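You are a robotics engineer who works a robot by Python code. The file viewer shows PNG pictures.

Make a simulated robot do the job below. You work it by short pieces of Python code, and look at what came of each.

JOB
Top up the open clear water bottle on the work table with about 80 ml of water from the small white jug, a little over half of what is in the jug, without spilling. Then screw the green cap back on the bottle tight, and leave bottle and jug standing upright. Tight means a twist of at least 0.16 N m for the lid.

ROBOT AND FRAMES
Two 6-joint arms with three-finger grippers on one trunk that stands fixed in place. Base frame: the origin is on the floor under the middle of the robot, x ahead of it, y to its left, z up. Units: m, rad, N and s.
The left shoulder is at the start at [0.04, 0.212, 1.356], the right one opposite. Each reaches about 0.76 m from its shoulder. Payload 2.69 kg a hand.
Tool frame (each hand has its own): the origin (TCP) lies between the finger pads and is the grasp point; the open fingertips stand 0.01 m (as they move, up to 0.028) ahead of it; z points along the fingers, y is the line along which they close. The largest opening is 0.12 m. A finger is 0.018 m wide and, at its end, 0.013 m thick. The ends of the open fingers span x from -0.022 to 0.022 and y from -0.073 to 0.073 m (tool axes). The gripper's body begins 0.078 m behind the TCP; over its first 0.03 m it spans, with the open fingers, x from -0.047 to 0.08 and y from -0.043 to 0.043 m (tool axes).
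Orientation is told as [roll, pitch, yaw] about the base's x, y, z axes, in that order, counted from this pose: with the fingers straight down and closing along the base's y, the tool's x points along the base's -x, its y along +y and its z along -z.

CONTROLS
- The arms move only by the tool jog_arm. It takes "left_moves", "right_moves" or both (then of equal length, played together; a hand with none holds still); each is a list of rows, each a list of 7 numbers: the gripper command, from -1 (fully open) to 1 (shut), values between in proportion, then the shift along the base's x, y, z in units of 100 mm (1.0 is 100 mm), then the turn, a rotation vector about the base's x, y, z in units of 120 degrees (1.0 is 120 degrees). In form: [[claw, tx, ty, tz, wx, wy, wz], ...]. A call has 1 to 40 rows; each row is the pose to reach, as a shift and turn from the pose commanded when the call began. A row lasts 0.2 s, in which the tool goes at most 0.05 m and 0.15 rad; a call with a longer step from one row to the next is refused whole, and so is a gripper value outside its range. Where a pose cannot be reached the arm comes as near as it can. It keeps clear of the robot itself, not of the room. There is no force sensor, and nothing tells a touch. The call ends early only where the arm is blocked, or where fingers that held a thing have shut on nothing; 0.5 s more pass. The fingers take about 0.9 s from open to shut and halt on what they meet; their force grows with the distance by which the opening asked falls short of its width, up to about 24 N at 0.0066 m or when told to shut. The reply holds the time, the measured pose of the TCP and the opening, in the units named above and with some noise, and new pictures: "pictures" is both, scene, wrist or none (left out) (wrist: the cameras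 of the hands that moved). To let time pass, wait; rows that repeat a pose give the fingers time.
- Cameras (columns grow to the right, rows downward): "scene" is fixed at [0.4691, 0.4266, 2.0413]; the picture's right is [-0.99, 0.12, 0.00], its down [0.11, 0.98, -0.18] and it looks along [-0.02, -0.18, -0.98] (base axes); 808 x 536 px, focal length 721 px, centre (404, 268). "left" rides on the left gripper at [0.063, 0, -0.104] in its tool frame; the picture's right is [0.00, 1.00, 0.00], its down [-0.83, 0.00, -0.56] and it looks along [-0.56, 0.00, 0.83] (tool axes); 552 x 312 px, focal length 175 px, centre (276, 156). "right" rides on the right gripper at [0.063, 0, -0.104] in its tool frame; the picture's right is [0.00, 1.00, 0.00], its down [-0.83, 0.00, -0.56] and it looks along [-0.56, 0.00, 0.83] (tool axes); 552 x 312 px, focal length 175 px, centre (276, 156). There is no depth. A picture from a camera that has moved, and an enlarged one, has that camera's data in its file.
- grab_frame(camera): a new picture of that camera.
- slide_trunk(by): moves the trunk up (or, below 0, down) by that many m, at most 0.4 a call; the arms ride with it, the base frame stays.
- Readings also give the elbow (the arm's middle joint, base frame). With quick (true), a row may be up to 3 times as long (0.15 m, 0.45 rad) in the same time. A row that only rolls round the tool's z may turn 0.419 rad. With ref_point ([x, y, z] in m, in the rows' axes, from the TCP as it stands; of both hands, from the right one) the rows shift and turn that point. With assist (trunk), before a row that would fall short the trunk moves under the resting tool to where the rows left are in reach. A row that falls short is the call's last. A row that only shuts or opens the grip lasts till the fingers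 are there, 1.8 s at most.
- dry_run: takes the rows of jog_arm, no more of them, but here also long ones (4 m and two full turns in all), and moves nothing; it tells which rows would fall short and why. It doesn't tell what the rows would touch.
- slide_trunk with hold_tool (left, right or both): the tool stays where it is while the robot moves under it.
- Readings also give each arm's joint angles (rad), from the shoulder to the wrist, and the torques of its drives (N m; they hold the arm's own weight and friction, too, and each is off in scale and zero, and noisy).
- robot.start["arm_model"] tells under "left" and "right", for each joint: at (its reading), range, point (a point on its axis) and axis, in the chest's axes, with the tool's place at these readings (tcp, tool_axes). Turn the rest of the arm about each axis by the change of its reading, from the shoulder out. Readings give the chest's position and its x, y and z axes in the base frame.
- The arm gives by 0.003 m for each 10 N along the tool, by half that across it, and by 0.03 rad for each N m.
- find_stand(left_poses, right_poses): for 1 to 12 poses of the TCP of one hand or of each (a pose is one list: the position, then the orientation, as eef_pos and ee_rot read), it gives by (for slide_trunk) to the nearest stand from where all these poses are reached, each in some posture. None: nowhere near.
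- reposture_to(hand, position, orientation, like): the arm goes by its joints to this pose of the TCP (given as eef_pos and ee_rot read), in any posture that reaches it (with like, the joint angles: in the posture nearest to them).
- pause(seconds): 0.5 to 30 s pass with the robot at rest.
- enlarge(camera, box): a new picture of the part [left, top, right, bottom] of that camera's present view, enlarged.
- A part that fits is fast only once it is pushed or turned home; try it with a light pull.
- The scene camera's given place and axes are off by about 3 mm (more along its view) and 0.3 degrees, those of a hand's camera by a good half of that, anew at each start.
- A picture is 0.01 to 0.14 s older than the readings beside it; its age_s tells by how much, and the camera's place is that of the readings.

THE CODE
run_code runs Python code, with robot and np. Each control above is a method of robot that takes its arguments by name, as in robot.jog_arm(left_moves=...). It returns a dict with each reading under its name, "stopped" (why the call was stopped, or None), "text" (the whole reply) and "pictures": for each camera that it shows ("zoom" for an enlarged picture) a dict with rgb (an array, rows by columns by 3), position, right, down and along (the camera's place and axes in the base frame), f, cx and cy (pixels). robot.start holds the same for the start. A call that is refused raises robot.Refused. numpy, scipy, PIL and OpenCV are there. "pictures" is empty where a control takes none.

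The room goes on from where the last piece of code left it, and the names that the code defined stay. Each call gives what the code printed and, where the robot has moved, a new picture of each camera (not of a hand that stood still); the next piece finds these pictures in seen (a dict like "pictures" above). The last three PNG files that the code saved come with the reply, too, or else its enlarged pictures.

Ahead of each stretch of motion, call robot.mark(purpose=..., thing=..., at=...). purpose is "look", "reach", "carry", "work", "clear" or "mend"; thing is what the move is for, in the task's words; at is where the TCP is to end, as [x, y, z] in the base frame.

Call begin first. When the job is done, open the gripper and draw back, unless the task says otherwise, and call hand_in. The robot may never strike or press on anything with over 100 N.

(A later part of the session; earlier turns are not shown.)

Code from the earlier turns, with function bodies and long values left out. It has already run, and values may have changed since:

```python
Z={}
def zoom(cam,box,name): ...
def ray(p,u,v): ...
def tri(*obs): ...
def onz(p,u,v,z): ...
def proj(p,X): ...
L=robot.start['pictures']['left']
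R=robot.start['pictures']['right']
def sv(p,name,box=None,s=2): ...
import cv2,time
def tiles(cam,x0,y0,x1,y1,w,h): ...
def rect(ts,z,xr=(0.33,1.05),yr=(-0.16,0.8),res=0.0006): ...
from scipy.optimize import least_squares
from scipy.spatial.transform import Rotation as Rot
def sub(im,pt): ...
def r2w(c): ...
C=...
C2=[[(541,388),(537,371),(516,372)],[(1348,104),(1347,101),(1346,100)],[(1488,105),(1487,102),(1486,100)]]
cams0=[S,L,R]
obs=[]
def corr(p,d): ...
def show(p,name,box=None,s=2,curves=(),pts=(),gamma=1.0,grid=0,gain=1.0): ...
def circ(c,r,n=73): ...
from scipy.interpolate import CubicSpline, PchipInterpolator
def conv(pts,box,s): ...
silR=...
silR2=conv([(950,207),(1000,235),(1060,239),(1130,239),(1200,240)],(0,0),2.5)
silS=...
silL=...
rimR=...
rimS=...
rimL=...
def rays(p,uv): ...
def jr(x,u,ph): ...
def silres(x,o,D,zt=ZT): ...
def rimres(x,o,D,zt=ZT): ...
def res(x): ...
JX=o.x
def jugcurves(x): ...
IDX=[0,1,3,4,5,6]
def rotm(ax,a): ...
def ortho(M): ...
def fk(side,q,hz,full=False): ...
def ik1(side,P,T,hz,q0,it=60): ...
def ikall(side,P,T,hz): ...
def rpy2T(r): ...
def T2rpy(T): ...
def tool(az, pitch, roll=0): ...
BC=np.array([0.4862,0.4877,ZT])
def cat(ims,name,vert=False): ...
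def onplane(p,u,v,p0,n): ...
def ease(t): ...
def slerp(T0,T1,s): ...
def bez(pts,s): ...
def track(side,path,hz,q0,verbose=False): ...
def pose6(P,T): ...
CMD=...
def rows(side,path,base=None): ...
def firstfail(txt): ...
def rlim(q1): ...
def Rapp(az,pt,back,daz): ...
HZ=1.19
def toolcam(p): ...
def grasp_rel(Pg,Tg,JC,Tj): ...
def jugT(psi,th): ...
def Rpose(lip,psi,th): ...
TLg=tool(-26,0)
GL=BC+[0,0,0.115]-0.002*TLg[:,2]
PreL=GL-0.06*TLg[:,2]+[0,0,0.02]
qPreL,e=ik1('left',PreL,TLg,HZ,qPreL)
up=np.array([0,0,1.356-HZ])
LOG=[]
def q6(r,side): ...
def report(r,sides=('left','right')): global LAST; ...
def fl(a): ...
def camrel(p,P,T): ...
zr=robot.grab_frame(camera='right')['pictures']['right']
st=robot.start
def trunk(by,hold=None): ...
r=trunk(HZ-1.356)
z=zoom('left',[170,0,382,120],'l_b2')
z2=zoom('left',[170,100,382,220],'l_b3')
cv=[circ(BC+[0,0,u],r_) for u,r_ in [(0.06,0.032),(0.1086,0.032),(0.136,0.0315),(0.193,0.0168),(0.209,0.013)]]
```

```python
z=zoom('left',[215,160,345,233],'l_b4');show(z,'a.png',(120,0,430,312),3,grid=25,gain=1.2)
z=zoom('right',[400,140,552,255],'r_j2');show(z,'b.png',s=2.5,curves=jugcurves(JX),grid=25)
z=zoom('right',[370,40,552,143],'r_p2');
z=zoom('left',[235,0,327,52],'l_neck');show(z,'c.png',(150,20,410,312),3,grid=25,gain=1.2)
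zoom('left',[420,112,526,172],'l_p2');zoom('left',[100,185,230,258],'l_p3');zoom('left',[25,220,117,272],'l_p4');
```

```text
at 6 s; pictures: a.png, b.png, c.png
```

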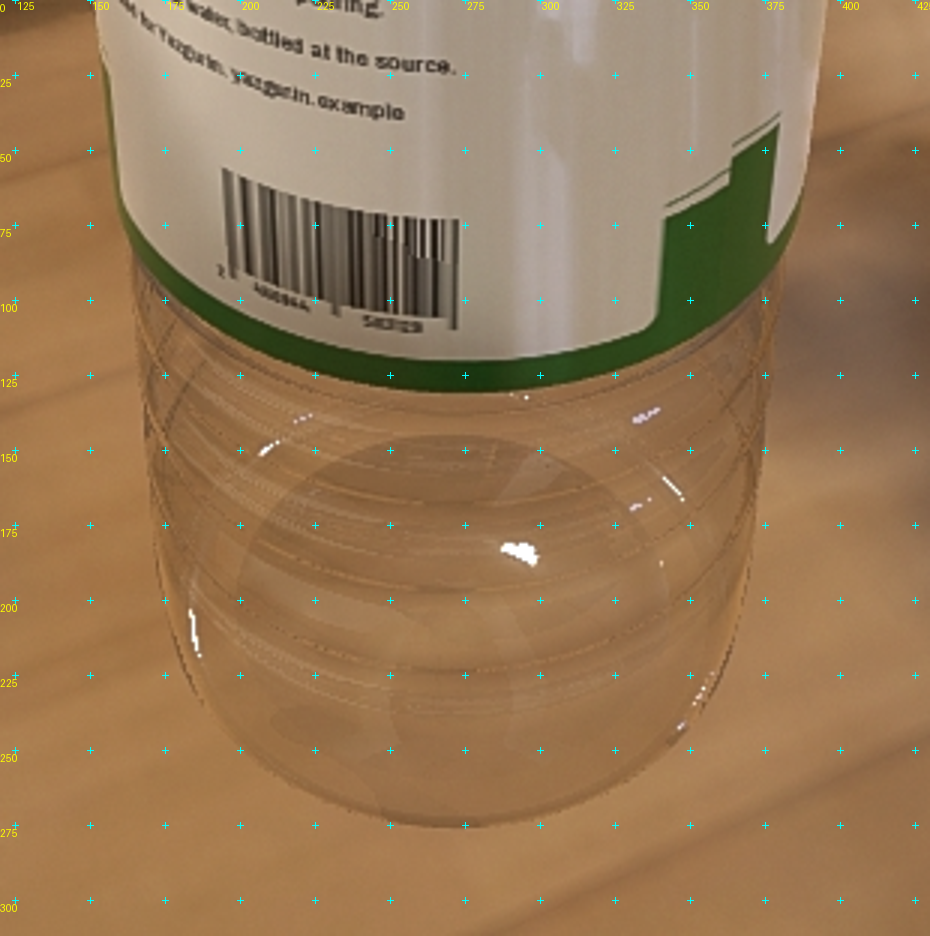

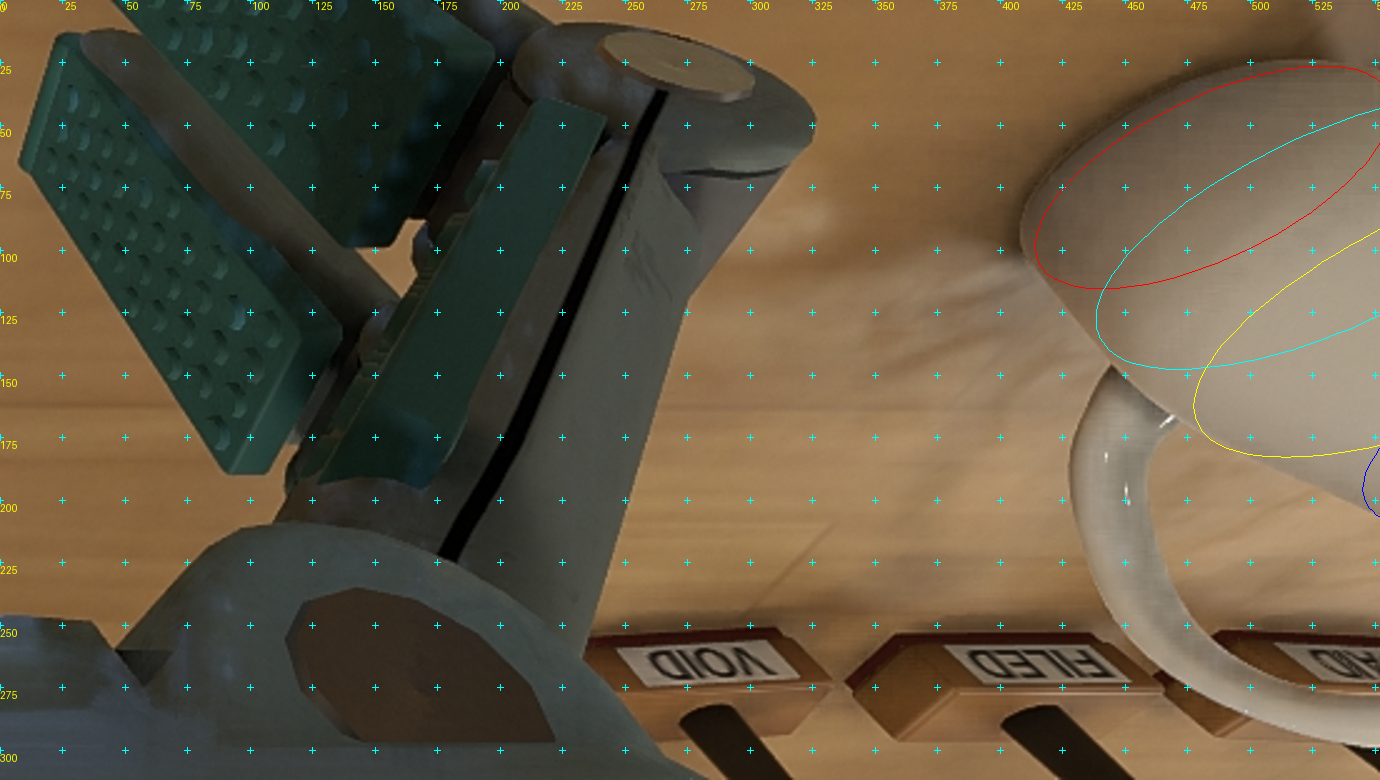

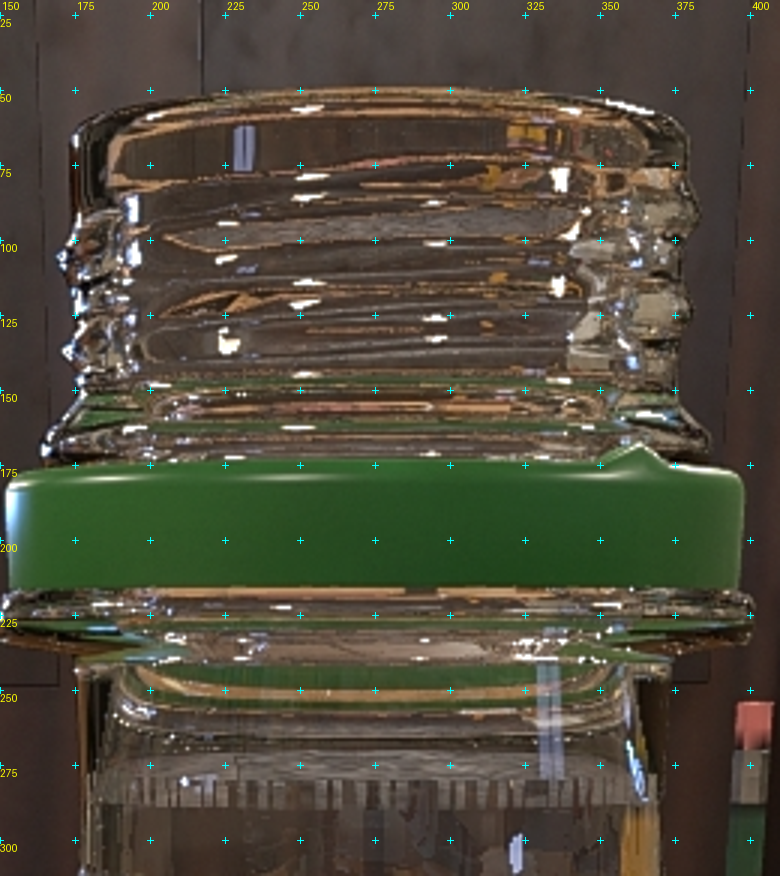

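```python
P13=P_=None
PT=np.array([[0.5745,0.2142,.88],[0.5637,0.0627,.88],[0.4729,0.2213,.88],[0.4621,0.0698,.88],[0.5179,0.0489,.88],[0.5204,-0.1028,.88],[0.4159,0.0469,.88],[0.4186,-0.1047,.88],[0.5537,0.6042,.88],[0.3539,0.5904,.88]])
ims=[]
new=[('r_p2',5),('r_p2',4),('r_p2',1),('l_p2',5),('l_p2',4),('l_p2',6),('l_p2',7),('l_p3',8)]
NO=[]
for k,i in new:
    uv=proj(Z[k],PT[i]);x,y=uv.round().astype(int)
    c=cv2.cornerSubPix(Z[k]['rgb'][...,2].astype(np.float32),np.array([[uv-0.5]],np.float32),(12,12),(-1,-1),(3,40,0.01))
    c=cv2.cornerSubPix(Z[k]['rgb'][...,2].astype(np.float32),c,(9,9),(-1,-1),(3,40,0.01))[0,0]+0.5
    print(k,i,uv,c);NO.append((i,k,c))
    o_,d=ray(Z[k],*c);ims.append(show(Z[k],None,(x-25,y-25,x+25,y+25),7,pts=[PT[i],o_+d],grid=10))
cat(ims[:4],'a.png');cat(ims[4:],'b.png')
```

```text
r_p2 5 [ 34.0572 112.5978] [ 29.9754 111.9914]
r_p2 4 [486.8026 107.2768] [475.1605 106.9812]
r_p2 1 [425.945  237.0994] [416.4574 234.8756]
l_p2 5 [215.1209  57.9322] [223.7593  58.1163]
l_p2 4 [ 56.814  116.9935] [ 56.814  116.9935]
l_p2 6 [347.4688 222.1754] [358.1546 223.0422]
l_p2 7 [493.8268 137.6069] [503.4672 138.8332]
l_p3 8 [357.8155  70.3985] [366.636   67.0437]
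at 6 s; pictures: a.png, b.png
```

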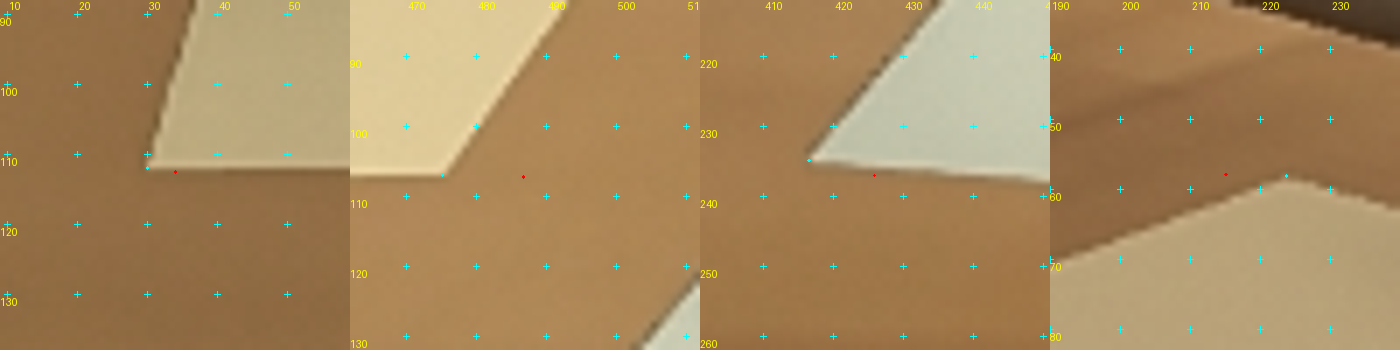

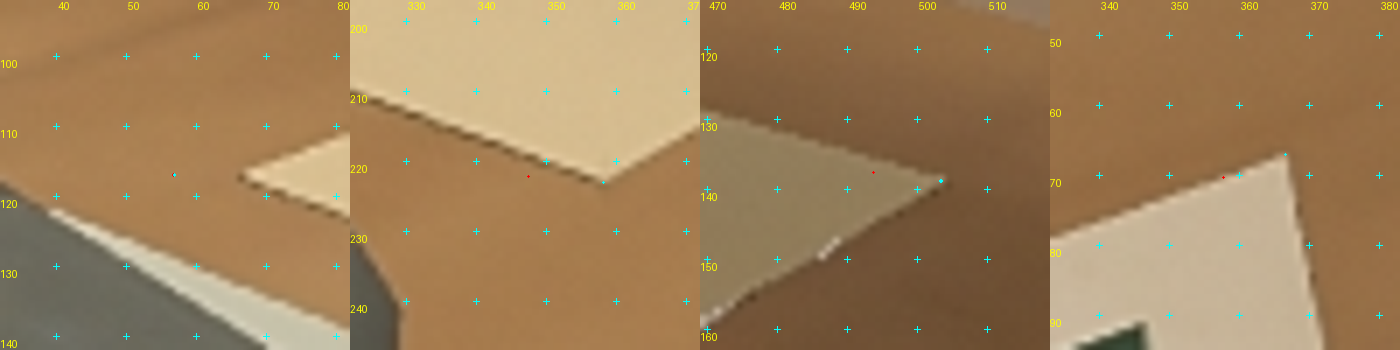

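```python
NO[4]=(4,'l_p2',np.array([66.3,117.1]))
def corc(p,d):
    M=ortho(np.stack([p['right'],p['down'],p['along']],1));q=dict(p)
    q['position']=p['position']+M@d[:3];q['right'],q['down'],q['along']=(M@Rot.from_rotvec(d[3:6]).as_matrix()).T
    return q
OB=[(i,k,cams0[k],uv,[0.12,0.06,0.08][k]*(1 if i<10 else 2)) for i,k,uv in obs]+[(i,'slr'.index(k[0]),Z[k],uv,0.6) for i,k,uv in NO]
OB+=[(13,0,Z['s_bot'],np.array([262.3,293]),0.8),(13,1,Z['l_bot2'],np.array([291.5,245]),0.8),(13,1,Z['l_b1'],np.array([170+346/3.3,20+114/3.3]),0.7),(13,1,Z['l_neck'],np.array([150+379/3,20+128/3]),1.5)]
n=14
def res(x):
    zt=x[18];P=x[19:].reshape(n,3);r=[]
    for i,k,p,uv,sig in OB: r+=list((proj(corc(p,x[6*k:6*k+6]),P[i])-uv)/sig)
    r+=list((P[:10,2]-zt)/0.0002)
    r+=list(x[:6]/[.002,.002,.004,.003,.003,.003])+list(x[6:18]/([.0012]*3+[.003]*3+[.0012]*3+[.003]*3))
    return np.array(r)
x0=np.r_[np.zeros(18),0.885,np.concatenate([r2w(c[0]) for c in C+C2]),BC+[0,0,0.21]]
o=least_squares(res,x0,x_scale=1e-3);cov=np.linalg.inv(o.jac.T@o.jac)
print(o.cost,len(o.fun)-len(x0));print(o.x[:18].reshape(3,6),o.x[18],np.sqrt(cov[18,18]));print(np.sqrt(np.diag(cov))[:18].reshape(3,6));PT=o.x[19:].reshape(n,3);print(PT)
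print(o.fun[:2*len(OB)].round(1))
DC=dict(zip('slr',o.x[:18].reshape(3,6)))
def cc(k): return corc(Z[k],DC[k[0]])
print('L true mount',camrel(cc('l_p2'),*CMD['left'][:2]),camrel(cc('l_p2'),np.array(LAST['left_eef_pos']),rpy2T(LAST['left_ee_rot'])))
print('R true mount',camrel(cc('r_p2'),*CMD['right'][:2]),camrel(cc('r_p2'),np.array(LAST['right_eef_pos']),rpy2T(LAST['right_ee_rot'])))
```

```text
28.865111996926718 59
[[-0.0007 -0.0011  0.0001 -0.0017 -0.0018  0.0013]
 [-0.0007  0.0009  0.001   0.0019 -0.0006 -0.0024]
 [-0.0033  0.0025 -0.0025  0.006   0.0008 -0.0014]] 0.8801346059871062 0.0006701771121458653
[[0.0012 0.0011 0.0009 0.0009 0.001  0.0008]
 [0.0003 0.0004 0.0008 0.0008 0.0004 0.0007]
 [0.0007 0.0005 0.0008 0.0007 0.0008 0.0008]]
[[ 0.5744  0.2115  0.88  ]
 [ 0.5635  0.0598  0.88  ]
 [ 0.4725  0.2188  0.8802]
 [ 0.4617  0.0672  0.8804]
 [ 0.5176  0.046   0.8802]
 [ 0.5201 -0.1059  0.8802]
 [ 0.4156  0.0441  0.8801]
 [ 0.4183 -0.1079  0.8801]
 [ 0.5533  0.6016  0.8801]
 [ 0.3536  0.5879  0.8802]
 [ 0.8184  0.4754  0.8927]
 [ 0.991  -0.0093  0.8837]
 [ 0.9904 -0.0935  0.8838]
 [ 0.4856  0.4851  1.093 ]]
[-0.  -0.6  0.   0.4  0.4  0.1  0.1 -0.2 -0.1 -0.8 -0.3  0.6 -0.4  0.  -0.2 -0.3  0.3  0.9  0.1 -0.6 -0.6  0.1  0.4 -0.  -0.3 -0.3 -0.7 -0.6 -0.3
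 -0.4 -0.2  0.   0.7 -0.4 -0.1 -0.2  0.4 -0.2 -0.3 -0.4  0.6 -0.  -0.  -0.4  0.3 -0.2 -0.1  0.8 -0.8 -0.3 -0.3  0.3 -0.6 -0.8  0.1  0.3  0.4  0.5
 -0.1  0.3 -0.5  0.4 -0.2  0.1 -0.3  0.1  0.1 -0.3 -0.6  0.3  0.7  0.9  0.4  1.8 -0.4  0.9 -1.   0.1  0.2 -0.6  0.6 -0.4 -0.3 -0.2  0.3 -0.7  1.2
  1.9  1.9  0.8 -1.3  0.1]
L true mount (array([ 0.0603, -0.0008, -0.1042]), array([0.0008, 0.0027, 0.0015])) (array([ 0.0602, -0.0005, -0.1028]), array([0.0004, 0.0015, 0.0028]))
R true mount (array([ 0.0626, -0.0013, -0.1075]), array([-0.0002,  0.008 , -0.0072])) (array([ 0.063 , -0.0011, -0.107 ]), array([-0.0002,  0.007 , -0.0072]))
at 6 s; pictures: none, as the robot has not moved
```

```python
ZT=0.8797
BC=np.array([0.4856,0.4851,ZT]);JC=np.array([0.6331,0.1319,ZT]);JX[:2]=JC[:2];JG=JC+[0,0,0.036]
def gw(w): return float(np.clip(1-w/0.06,-1,1))
HAND=np.array([[x,y,z] for x in(-.022,.022) for y in(-.073,.073) for z in(.02,)]+[[x,y,-.041] for x in(-.024,.024) for y in(-.082,.082)]+[[x,y,z] for x in(-.047,.047) for y in(-.043,.043) for z in(-.078,-.15)]+[[.082,y,z] for y in(-.02,.02) for z in(-.085,-.135)]+[[.057*np.cos(a),.057*np.sin(a),-.22] for a in np.arange(0,6.28,.5)])
def jog(left=None,right=None,dry=False,**kw):
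    a={}
    if left is not None: a['left_moves']=rows('left',left)
    if right is not None: a['right_moves']=rows('right',right)
    if dry:
        for s,p in (('left',left),('right',right)):
            if p is None: continue
            pp=[CMD[s]]+list(p)
            dp=max(np.linalg.norm(b[0]-a_[0]) for a_,b in zip(pp,pp[1:]));dr=max(Rot.from_matrix(b[1]@a_[1].T).magnitude() for a_,b in zip(pp,pp[1:]))
            Q,E=track(s,[x[:2] for x in pp],HZ,q6(LAST,s))
            print(s,len(p),'rows, max step %.3f m %.3f rad'%(dp,dr),'ikerr %.4f'%E.max(),'dq',np.abs(np.diff(Q,axis=0)).max(0).round(2),'qend',Q[-1].round(2),'body margin %.3f'%(Q[:,1]-rlim(Q[:,0])).min(),'min z %.3f'%min((HAND@x[1].T+x[0])[:,2].min() for x in p))
        t=robot.dry_run(**a)['text'];print(t);return 'every row is in reach' in t and 'short' not in t
    r=robot.jog_arm(**a,**kw)
    for s,p in (('left',left),('right',right)):
        if p is not None: CMD[s]=[np.array(p[-1][0]),np.array(p[-1][1]),p[-1][2] if len(p[-1])>2 else CMD[s][2]]
    report(r,[s for s,p in (('left',left),('right',right)) if p is not None])
    if r['stopped']: print(r['text'])
    return r
GL=BC+[0,0,0.08]-0.008*TLg[:,2]
N=26;ss=np.linspace(0,1,N+1)[1:]
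def trap(t,a=0.2):
    t=np.clip(t,0,1);v=1/(1-a)
    return np.where(t<a,v*t*t/(2*a),np.where(t>1-a,1-v*(1-t)**2/(2*a),v*(t-a/2)))*1.0
P0=CMD['left'][0]
pl=[(bez([P0,GL-0.04*TLg[:,2]+[0,0,0.005],GL],trap(s)),TLg,gw(0.12-0.035*trap(s))) for s in ss]
Pre,Tp=Rapp(52,15,0.07,9)
qa,_=ik1('right',*CMD['right'][:2],HZ,q6(LAST,'right'));qb,e=ik1('right',Pre,Tp,HZ,[0.8,-0.2,0.7,1.1,-0.9,1.8]);print(qa,qb,e)
pr=[fk('right',qa+(qb-qa)*trap(s),HZ)+(gw(0.12-0.022*trap(s)),) for s in ss]
for P,T,g in pr[::2]: print(P.round(3),T[:,2].round(2),(HAND@T.T+P)[:,2].min().round(3))
jog(pl,pr,dry=True)
```

```text
[ 1.2137  0.0005  0.7978  0.0002 -2.0071 -0.0006] [ 0.726  -0.1913  0.9579  1.0366 -1.0203  1.8872] 2.145062372925993e-06
[ 0.554 -0.211  0.969] [ 0.01  0.   -1.  ] 0.949
[ 0.558 -0.199  0.961] [ 0.03  0.04 -1.  ] 0.938
[ 0.567 -0.175  0.948] [ 0.08  0.12 -0.99] 0.917
[ 0.575 -0.142  0.933] [ 0.13  0.23 -0.96] 0.894
[ 0.581 -0.108  0.923] [ 0.17  0.35 -0.92] 0.876
[ 0.585 -0.076  0.916] [ 0.21  0.46 -0.86] 0.86
[ 0.588 -0.045  0.913] [ 0.25  0.56 -0.79] 0.851
[ 0.59  -0.016  0.913] [ 0.29  0.65 -0.7 ] 0.848
[0.59  0.009 0.917] [ 0.32  0.73 -0.6 ] 0.852
[0.591 0.03  0.922] [ 0.36  0.79 -0.5 ] 0.864
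[0.592 0.047 0.929] [ 0.41  0.83 -0.39] 0.882
[0.593 0.056 0.935] [ 0.45  0.84 -0.3 ] 0.9
[0.593 0.06  0.937] [ 0.47  0.84 -0.26] 0.91
left 26 rows, max step 0.005 m 0.000 rad ikerr 0.0000 dq [0.03 0.02 0.01 0.04 0.   0.02] qend [ 0.15  0.96  0.94 -0.45  0.99 -1.84] body margin 1.134 min z 0.903
right 26 rows, max step 0.019 m 0.138 rad ikerr 0.0013 dq [0.02 0.01 0.01 0.05 0.05 0.09] qend [ 0.73 -0.19  0.96  1.04 -1.02  1.89] body margin 0.092 min z 0.848
every row is in reach
at 6 s; pictures: scene
```

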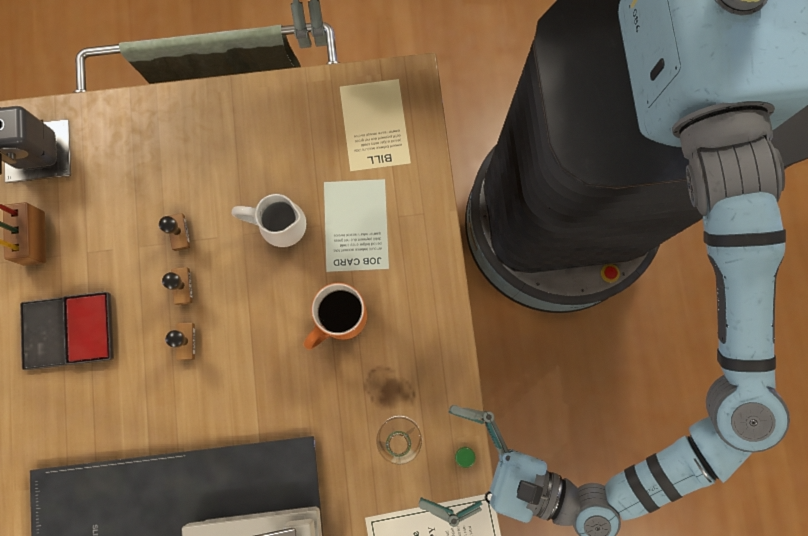

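```python
N=24;ss=np.linspace(0,1,N+1)[1:]
pl=[(bez([P0,GL-0.04*TLg[:,2]+[0,0,0.005],GL],trap(s)),TLg,gw(0.12-0.035*trap(s))) for s in ss]
zprof=PchipInterpolator([0,0.3,0.6,0.8,1],[0.970,0.978,0.980,0.970,0.944])
pr=[]
for s in ss:
    u=float(trap(s,0.15));P,T=fk('right',qa+(qb-qa)*u,HZ);P[2]=zprof(u);pr.append((P,T,gw(0.12-0.022*min(1,2*u))))
print([float((HAND@T.T+P)[:,2].min().round(3)) for P,T,g in pr])
def distjug(P,T):
    X=HAND@T.T+P-JC;return np.hypot(X[:,0],X[:,1]).min()
print([round(float(distjug(P,T)),3) for P,T,g in pr])
if jog(pl,pr,dry=True) and min((HAND@T.T+P)[:,2].min() for P,T,g in pr)>0.905:
    robot.mark(purpose='reach',thing='clear water bottle and small white jug',at=fl(GL))
    r=jog(pl,pr)
```

```text
[0.95, 0.948, 0.946, 0.944, 0.941, 0.937, 0.934, 0.932, 0.928, 0.924, 0.92, 0.917, 0.915, 0.914, 0.913, 0.912, 0.912, 0.913, 0.914, 0.915, 0.916, 0.917, 0.917, 0.918]
[0.266, 0.261, 0.252, 0.239, 0.224, 0.205, 0.186, 0.169, 0.153, 0.138, 0.125, 0.114, 0.105, 0.097, 0.092, 0.088, 0.087, 0.086, 0.087, 0.088, 0.09, 0.091, 0.092, 0.093]
left 24 rows, max step 0.005 m 0.000 rad ikerr 0.0000 dq [0.03 0.02 0.01 0.04 0.   0.02] qend [ 0.15  0.96  0.94 -0.45  0.99 -1.84] body margin 1.134 min z 0.903
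right 24 rows, max step 0.017 m 0.142 rad ikerr 0.0013 dq [0.04 0.01 0.02 0.06 0.07 0.11] qend [ 0.73 -0.19  0.98  1.02 -1.03  1.91] body margin 0.090 min z 0.912
every row is in reach
t 10.8 stopped None chest [0.0006, 0.0009, 1.1884]
left pos [0.4792 0.4892 0.9592] err [ 0.0008  0.0006 -0.0005] rot err [0.0028 0.     0.0022] w 0.0866 
   q [ 0.14   0.96   0.948 -0.442  0.981 -1.838] tq [ 6.69 12.78  2.9   1.27  0.38  0.02]
right pos [0.5927 0.0599 0.9441] err [-0.0006 -0.0002  0.0001] rot err [-0.0002 -0.0005 -0.003 ] w 0.0977 
   q [ 0.726 -0.194  0.984  1.023 -1.03   1.913] tq [13.96 -3.05  6.33  1.05  0.45 -0.08]
at 11 s; pictures: scene, right, left
```

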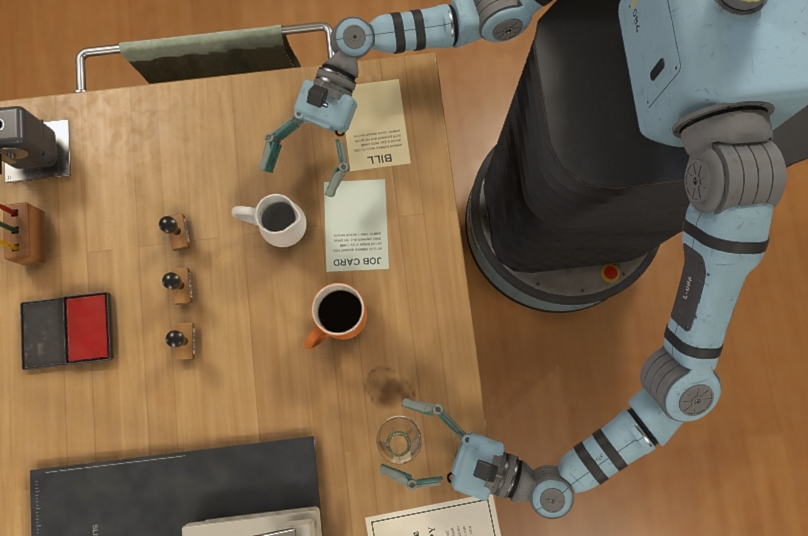

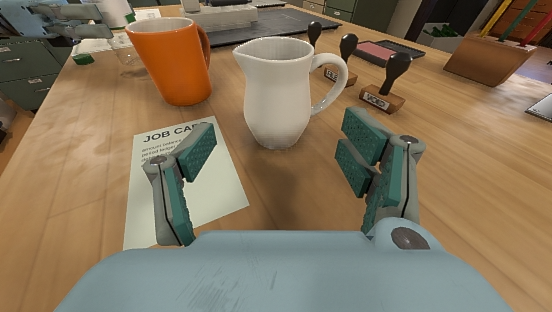

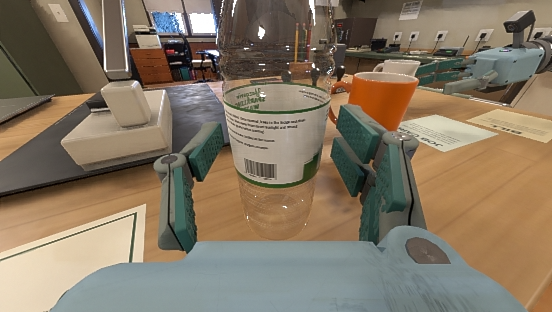

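```python
zoom('right',[178,28,400,154],'r_j3');zoom('right',[222,30,352,104],'r_j3a');zoom('right',[222,85,352,159],'r_j3b')
zoom('right',[110,100,440,250],'r_f3')
show(cc('r_j3'),'a.png',(110,0,450,312),3.5,curves=jugcurves(JX)[::5],grid=25)
zoom('scene',[360,385,540,505],'s_lg');show(cc('s_lg'),'b.png',s=1.6,grid=50,curves=[circ(BC+[0,0,0.08],0.0316)],pts=[np.array([[0,y,z] for y in (-.0433,.0433) for z in (0.02,0,-0.02)])@TLg.T+GL])
zoom('left',[150,80,430,245],'l_g1');show(cc('l_g1'),'c.png',s=2.5,grid=25,curves=[circ(BC+[0,0,u],0.0318) for u in (0.002,0.062,0.111)],pts=[np.array([[x,y,z] for x,y in ((.009,-.0433),(-.009,-.0433),(.022,.0433),(.004,.0433),(-.004,.0433),(-.022,.0433)) for z in (0.02,0,-0.02)])@TLg.T+GL])
```

```text
at 11 s; pictures: a.png, b.png, c.png
```

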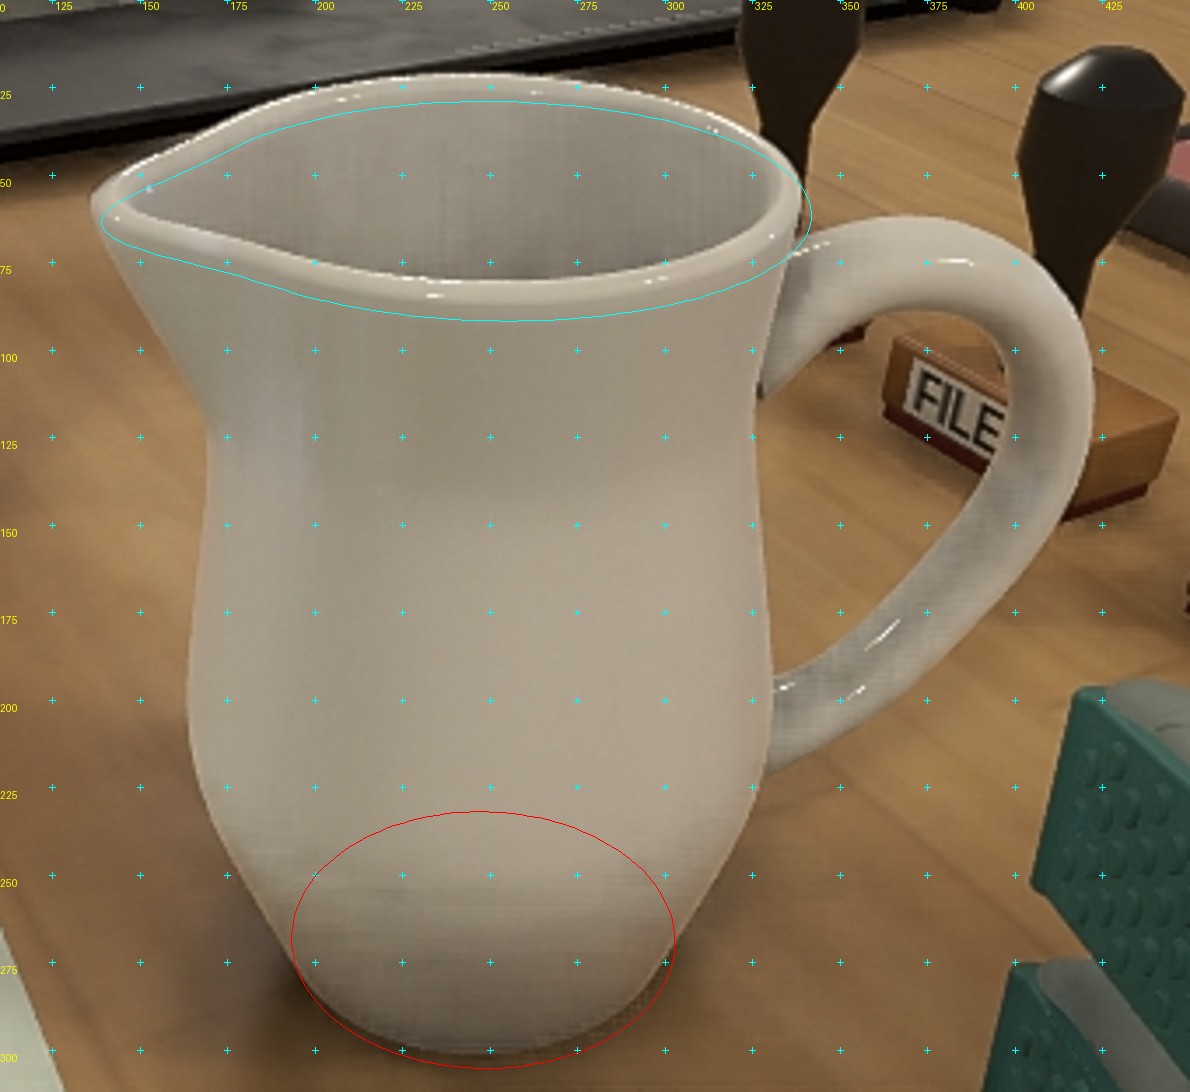

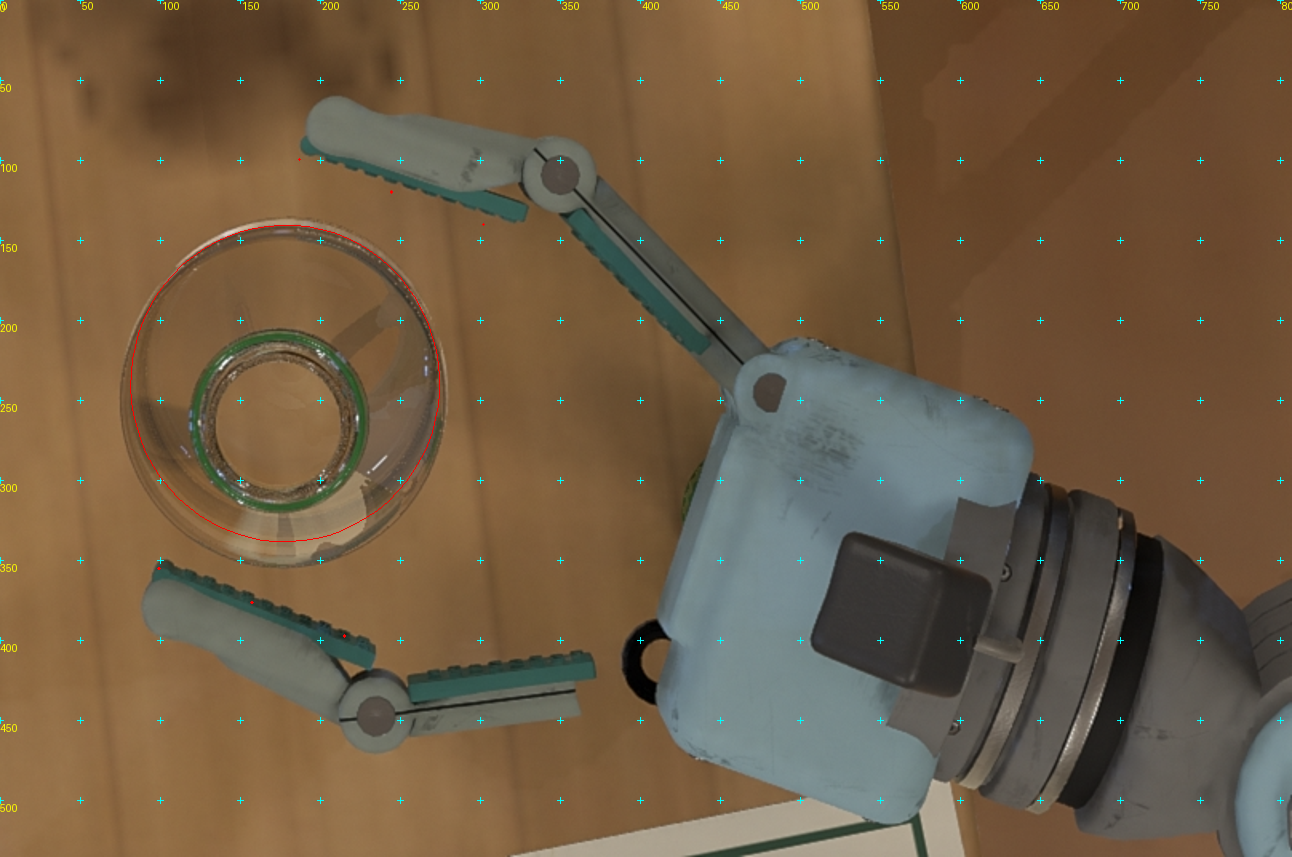

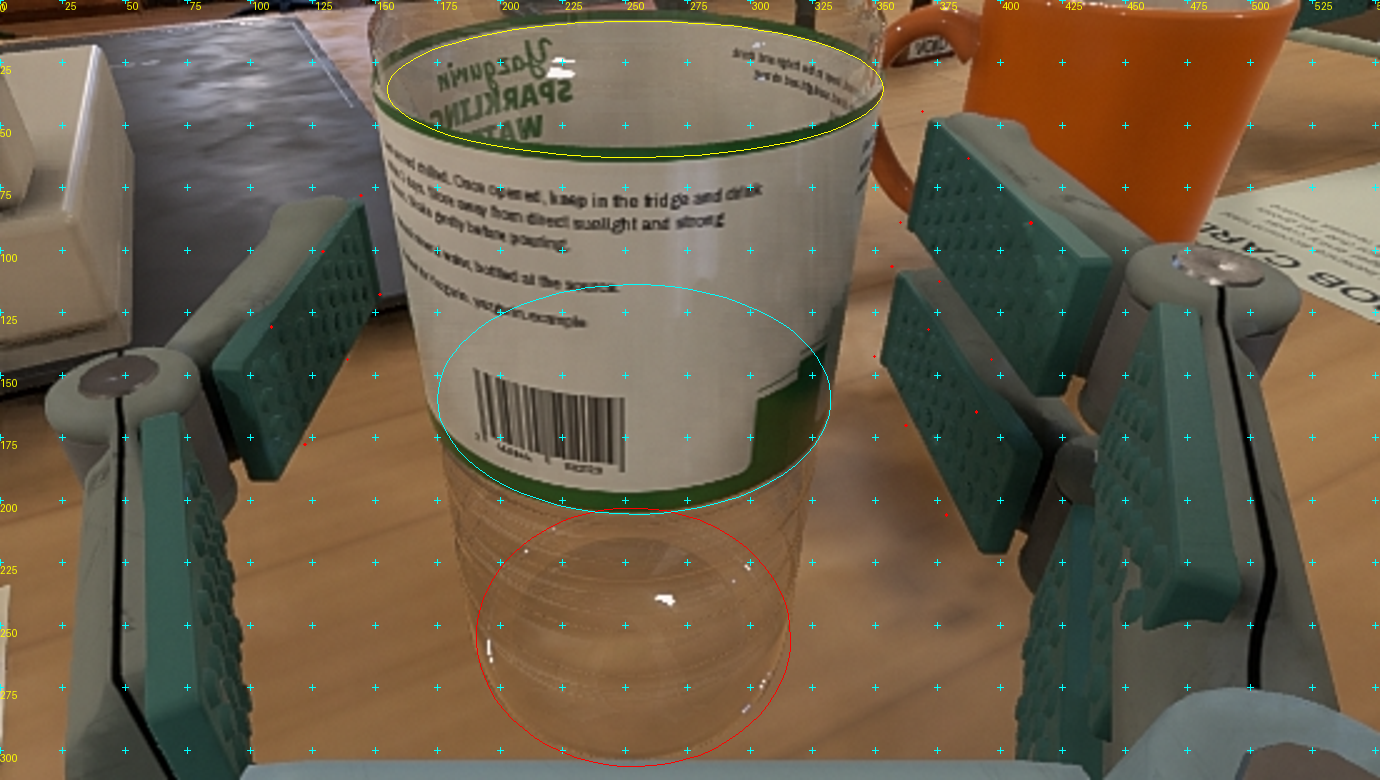

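```python
sil3=conv([(105,237),(135,288),(170,345),(197,392),(207,430),(206,490),(199,560),(191,640),(187,710),(195,770),(215,825),(250,890),(285,950),(320,1000),(380,1035),(480,1056),(570,1038),(630,1000),(675,945),(715,880),(750,815),(768,750),(773,690),(768,610),(760,530),(755,460),(756,400),(768,335),(785,275)],(110,0),3.5)
rim3=conv([(104,203),(160,228),(240,253),(320,277),(420,291),(510,293),(600,288),(690,268),(760,238),(792,195),(765,150),(700,116),(610,92),(500,82),(400,87),(300,103),(230,131),(160,166)],(110,0),3.5)
V=[('r_j3',sil3,rim3),('r_jug2',np.r_[silR,silR2],rimR),('s_jug2',silS,rimS),('l_jug2',silL,rimL)]
UK=np.array([0,0.01,0.02,0.03,0.04,0.05,0.06,0.07,0.08,0.09,0.102])
def jr(x,u,ph):
    cs=CubicSpline(UK,x[17:28],bc_type='natural')
    d=(ph-x[3]+np.pi)%(2*np.pi)-np.pi
    return cs(np.clip(u,0,0.11))+x[4]*np.exp(-(d/x[5])**2)*np.clip((u-x[6])/(x[2]-x[6]),0,2)**x[7]
RY=[(rays(cc(k),s_),rays(cc(k),m)) for k,s_,m in V]
def res(x):
    r=[]
    offs=np.r_[np.zeros(3),x[28:37]].reshape(4,3)
    for (a,b),of,sg in zip(RY,offs,(0.0002,0.0003,0.0002,0.0003)):
        r+=list(silres(x,a[0]+of,a[1],x[8])/sg)+list(rimres(x,b[0]+of,b[1],x[8])/0.0005)
    r+=list(np.diff(x[17:28],2)/0.002)+[(x[7]-1.5)/0.5]+list(x[28:37]/0.002)+[(x[8]-ZT)/0.002]+list(x[9:16]*100)
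    return np.array(r)
x0=np.r_[JC[0],JC[1],0.1,2.86,0.009,0.33,0.072,1.3,ZT,np.zeros(7),0,[0.027,0.031,0.035,0.037,0.037,0.035,0.033,0.03,0.029,0.03,0.031],np.zeros(9)]
o=least_squares(res,x0,x_scale=np.abs(x0)*0.02+1e-3);JX=o.x
print(o.cost,JX[:9],JX[16],np.degrees(JX[3]),JX[17:28],JX[28:]);print(o.fun.round(1))
uu=np.arange(0,0.101,0.005);print(jr(JX,uu,0),jr(JX,uu,JX[3]))
sd=np.array([np.cos(JX[3]),np.sin(JX[3]),0]);nd=np.cross([0,0,1],sd);J3=np.array([JX[0],JX[1],JX[8]])
for uv in conv([(768,772),(850,728),(950,650),(1050,535),(1094,410),(920,216),(776,677),(850,638),(950,528),(1010,400),(920,310)],(110,0),3.5):
    X=onplane(cc('r_j3'),*uv,J3,nd)-J3;print((round(float(X@sd),4),round(float(X[2]),4)),end=' ')
def tipz(w): return -0.0355+np.sqrt(0.063**2-(w/2-0.016)**2)
def padpts(P,T,w,zs=(0,-0.02,-0.044)): return np.array([[x,y*w/2,tipz(w)+z] for x,y in ((.009,-1),(-.009,-1),(.022,1),(.004,1),(-.004,1),(-.022,1)) for z in zs])@T.T+P
show(cc('r_f3'),'a.png',s=2.8,grid=25,pts=[padpts(*CMD['right'][:2],0.0977)])
zoom('scene',[215,115,415,255],'s_rg');show(cc('s_rg'),'b.png',s=1.8,grid=50,curves=jugcurves(JX)[2::3],pts=[padpts(*CMD['right'][:2],0.0977)])
print('R true mount',camrel(cc('r_j3'),*CMD['right'][:2]),'given',camrel(Z['r_j3'],*CMD['right'][:2]))
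```

```text
72.28114488855864 [0.6326 0.1331 0.0995 2.8594 0.0078 0.309  0.0736 1.1097 0.8812] -8.300873193898065e-05 163.82951685904013 [0.0273 0.0307 0.0338 0.0367 0.0373 0.0355 0.0332 0.031  0.0294 0.0304 0.0316] [-0.0004  0.0017  0.0009 -0.0004  0.0003 -0.0006  0.0002  0.0003 -0.0001]
[ 1.1  0.7  0.1 -1.1  0.6  0.8  0.7 -0.   0.2  0.2 -0.6 -0.4 -0.7  0.1 -1.6  0.9 -1.1 -2.5  0.3  0.5  0.6  0.1  0.6  0.9  0.   0.1  0.7 -0.6 -0.4
  0.3  0.5  2.1  2.5  2.1  1.6  2.1  1.1  1.   0.7  0.1  0.5  2.2  2.5  1.   1.1 -0.2 -1.1 -0.1 -1.6 -0.9  2.4  2.1  1.5  0.4 -0.3 -0.5 -0.2 -0.5
 -1.1 -0.8  0.1  0.4 -0.1  0.1 -0.3 -1.3 -0.2  0.2  0.  -0.4 -0.5 -0.2 -1.3 -1.3 -2.4 -1.3 -1.  -0.3  0.   1.3  0.8  0.3  0.2 -2.  -2.4 -1.1  1.2
 -0.7 -0.8  0.3  0.8  0.  -0.  -0.2  0.1 -0.1  0.6  1.3  0.1 -0.1  0.1 -0.  -1.2 -1.2  0.6  0.8 -0.6 -0.4 -0.   0.3 -0.8 -1.2 -1.1 -1.1 -0.8 -0.3
 -0.3 -0.1 -0.1  0.1 -0.9 -2.2 -0.   0.4  0.9  1.1 -0.3  0.1  0.6  0.8  0.3 -0.3 -1.  -0.5 -0.9 -0.6 -0.7 -1.  -0.5  0.8 -0.9 -0.8 -0.7 -0.2 -0.2
 -0.3 -0.   0.4  0.7  0.7 -0.2 -0.1 -1.1 -1.2 -0.3  0.1  0.3  1.3  0.1 -0.8 -0.2  0.8  0.5 -0.2  0.2 -0.3  0.1  0.2 -0.   0.8 -0.   0.   0.   0.
 -0.   0.   0. ]
[0.0273 0.0291 0.0307 0.0323 0.0338 0.0354 0.0367 0.0373 0.0373 0.0366 0.0355 0.0343 0.0332 0.0321 0.031  0.03   0.0294 0.0297 0.0304 0.031  0.0314] [0.0273 0.0291 0.0307 0.0323 0.0338 0.0354 0.0367 0.0373 0.0373 0.0366 0.0355 0.0343 0.0332 0.0321 0.031  0.0303 0.0311 0.0329 0.0351 0.0373 0.0394]
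(-0.0424, 0.0214) (-0.0536, 0.0271) (-0.066, 0.0378) (-0.076, 0.0533) (-0.0767, 0.0693) (-0.0481, 0.0926) (-0.041, 0.0369) (-0.0506, 0.0416) (-0.0613, 0.0558) (-0.0649, 0.0715) (-0.0505, 0.0828) R true mount (array([ 0.0619, -0.0033, -0.107 ]), array([-0.0019,  0.0094, -0.0065])) given (array([ 0.0626,  0.    , -0.1035]), array([-0.002 ,  0.0035, -0.0049]))
at 11 s; pictures: a.png, b.png
```

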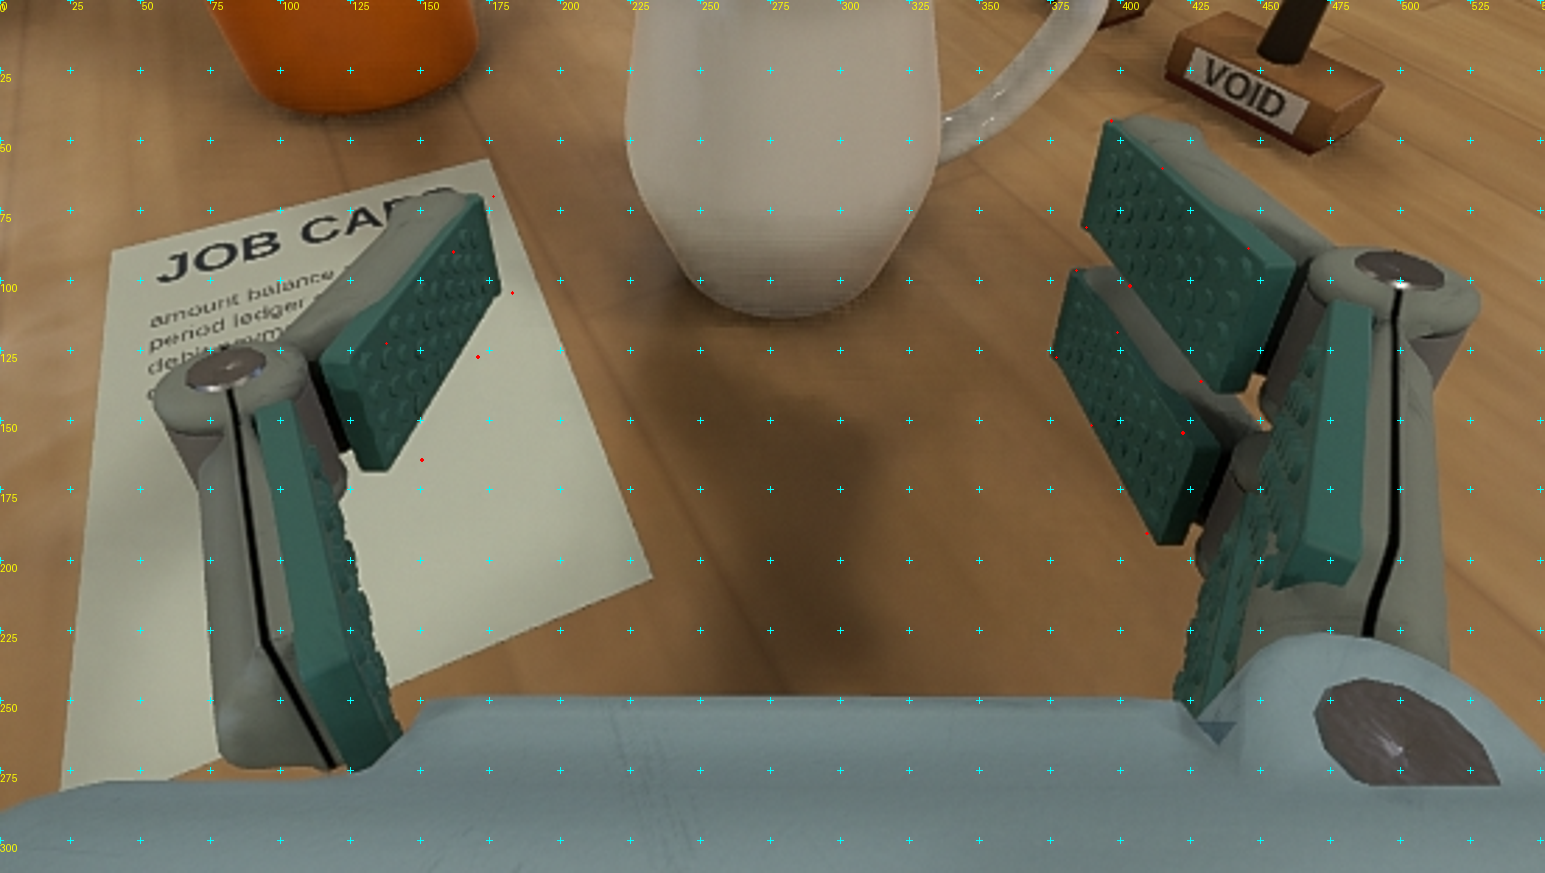

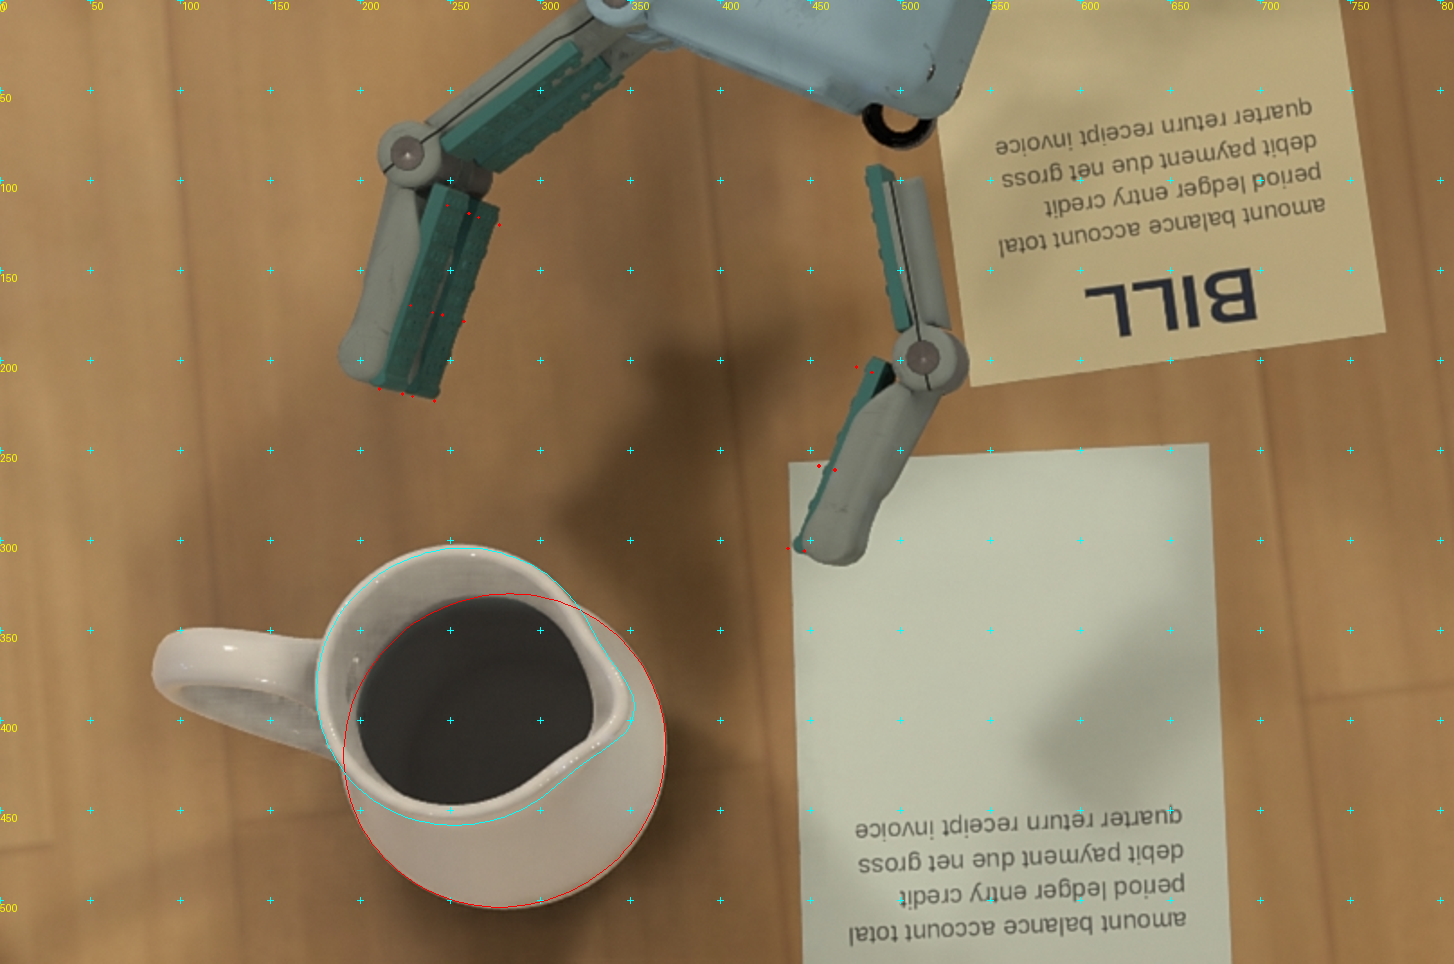

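```python
JC=np.array([0.6327,0.1325,0.8805]);JG=np.array([0.6333,0.1320,0.9177])
N=9;ss=np.linspace(0,1,N+1)[1:]
P0r=CMD['right'][0];off=P0r-Rapp(52,15,0.07,9)[0]
pr=[];pl=[]
GL=GL-0.0018*TLg[:,1]
wl_=[0.085,0.085,0.080,0.075,0.071,0.067,0.063,0.058,0.058]
for s,w in zip(ss,wl_):
    u=float(trap(s,0.3));P,T=Rapp(52,15,0.07*(1-u),9*(1-u));pr.append((P+off*(1-u)**1.6,T,gw(0.098 if s<0.7 else 0.09)))
    pl.append((GL,TLg,gw(w)))
if jog(pl,pr,dry=True):
    robot.mark(purpose='reach',thing='small white jug',at=fl(pr[-1][0]))
    r=jog(pl,pr)
    zoom('scene',[215,150,385,265],'s_rg2');show(cc('s_rg2'),'a.png',s=1.8,grid=50,pts=[padpts(*CMD['right'][:2],r['right_gripper_width'])])
    zoom('right',[110,0,440,250],'r_f4');show(cc('r_f4'),'b.png',s=3,grid=25,pts=[padpts(*CMD['right'][:2],r['right_gripper_width'])],curves=jugcurves(JX)[2::3])
```

```text
left 9 rows, max step 0.002 m 0.000 rad ikerr 0.0000 dq [0.01 0.   0.02 0.01 0.01 0.  ] qend [ 0.16  0.95  0.92 -0.46  1.   -1.83] body margin 1.131 min z 0.903
right 9 rows, max step 0.011 m 0.025 rad ikerr 0.0000 dq [0.04 0.02 0.09 0.03 0.07 0.04] qend [ 0.87 -0.33  0.56  1.07 -0.63  1.74] body margin -0.005 min z 0.895
every row is in reach
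t 12.9 stopped None chest [0.0006, 0.001, 1.1884]
left pos [0.4777 0.4912 0.9589] err [-0.0015  0.001  -0.0008] rot err [ 0.0024  0.0015 -0.0008] w 0.0616 
   q [ 0.152  0.958  0.932 -0.452  0.991 -1.834] tq [ 7.73 11.85  2.64  1.25  0.44  0.04]
right pos [0.6258 0.1217 0.9222] err [0.0014 0.0011 0.0006] rot err [0.0017 0.0006 0.0008] w 0.0896 
   q [ 0.874 -0.33   0.55   1.08  -0.632  1.731] tq [14.45 -5.    6.44  0.7   0.32 -0.01]
at 13 s; pictures: scene, right, left, a.png, b.png
```

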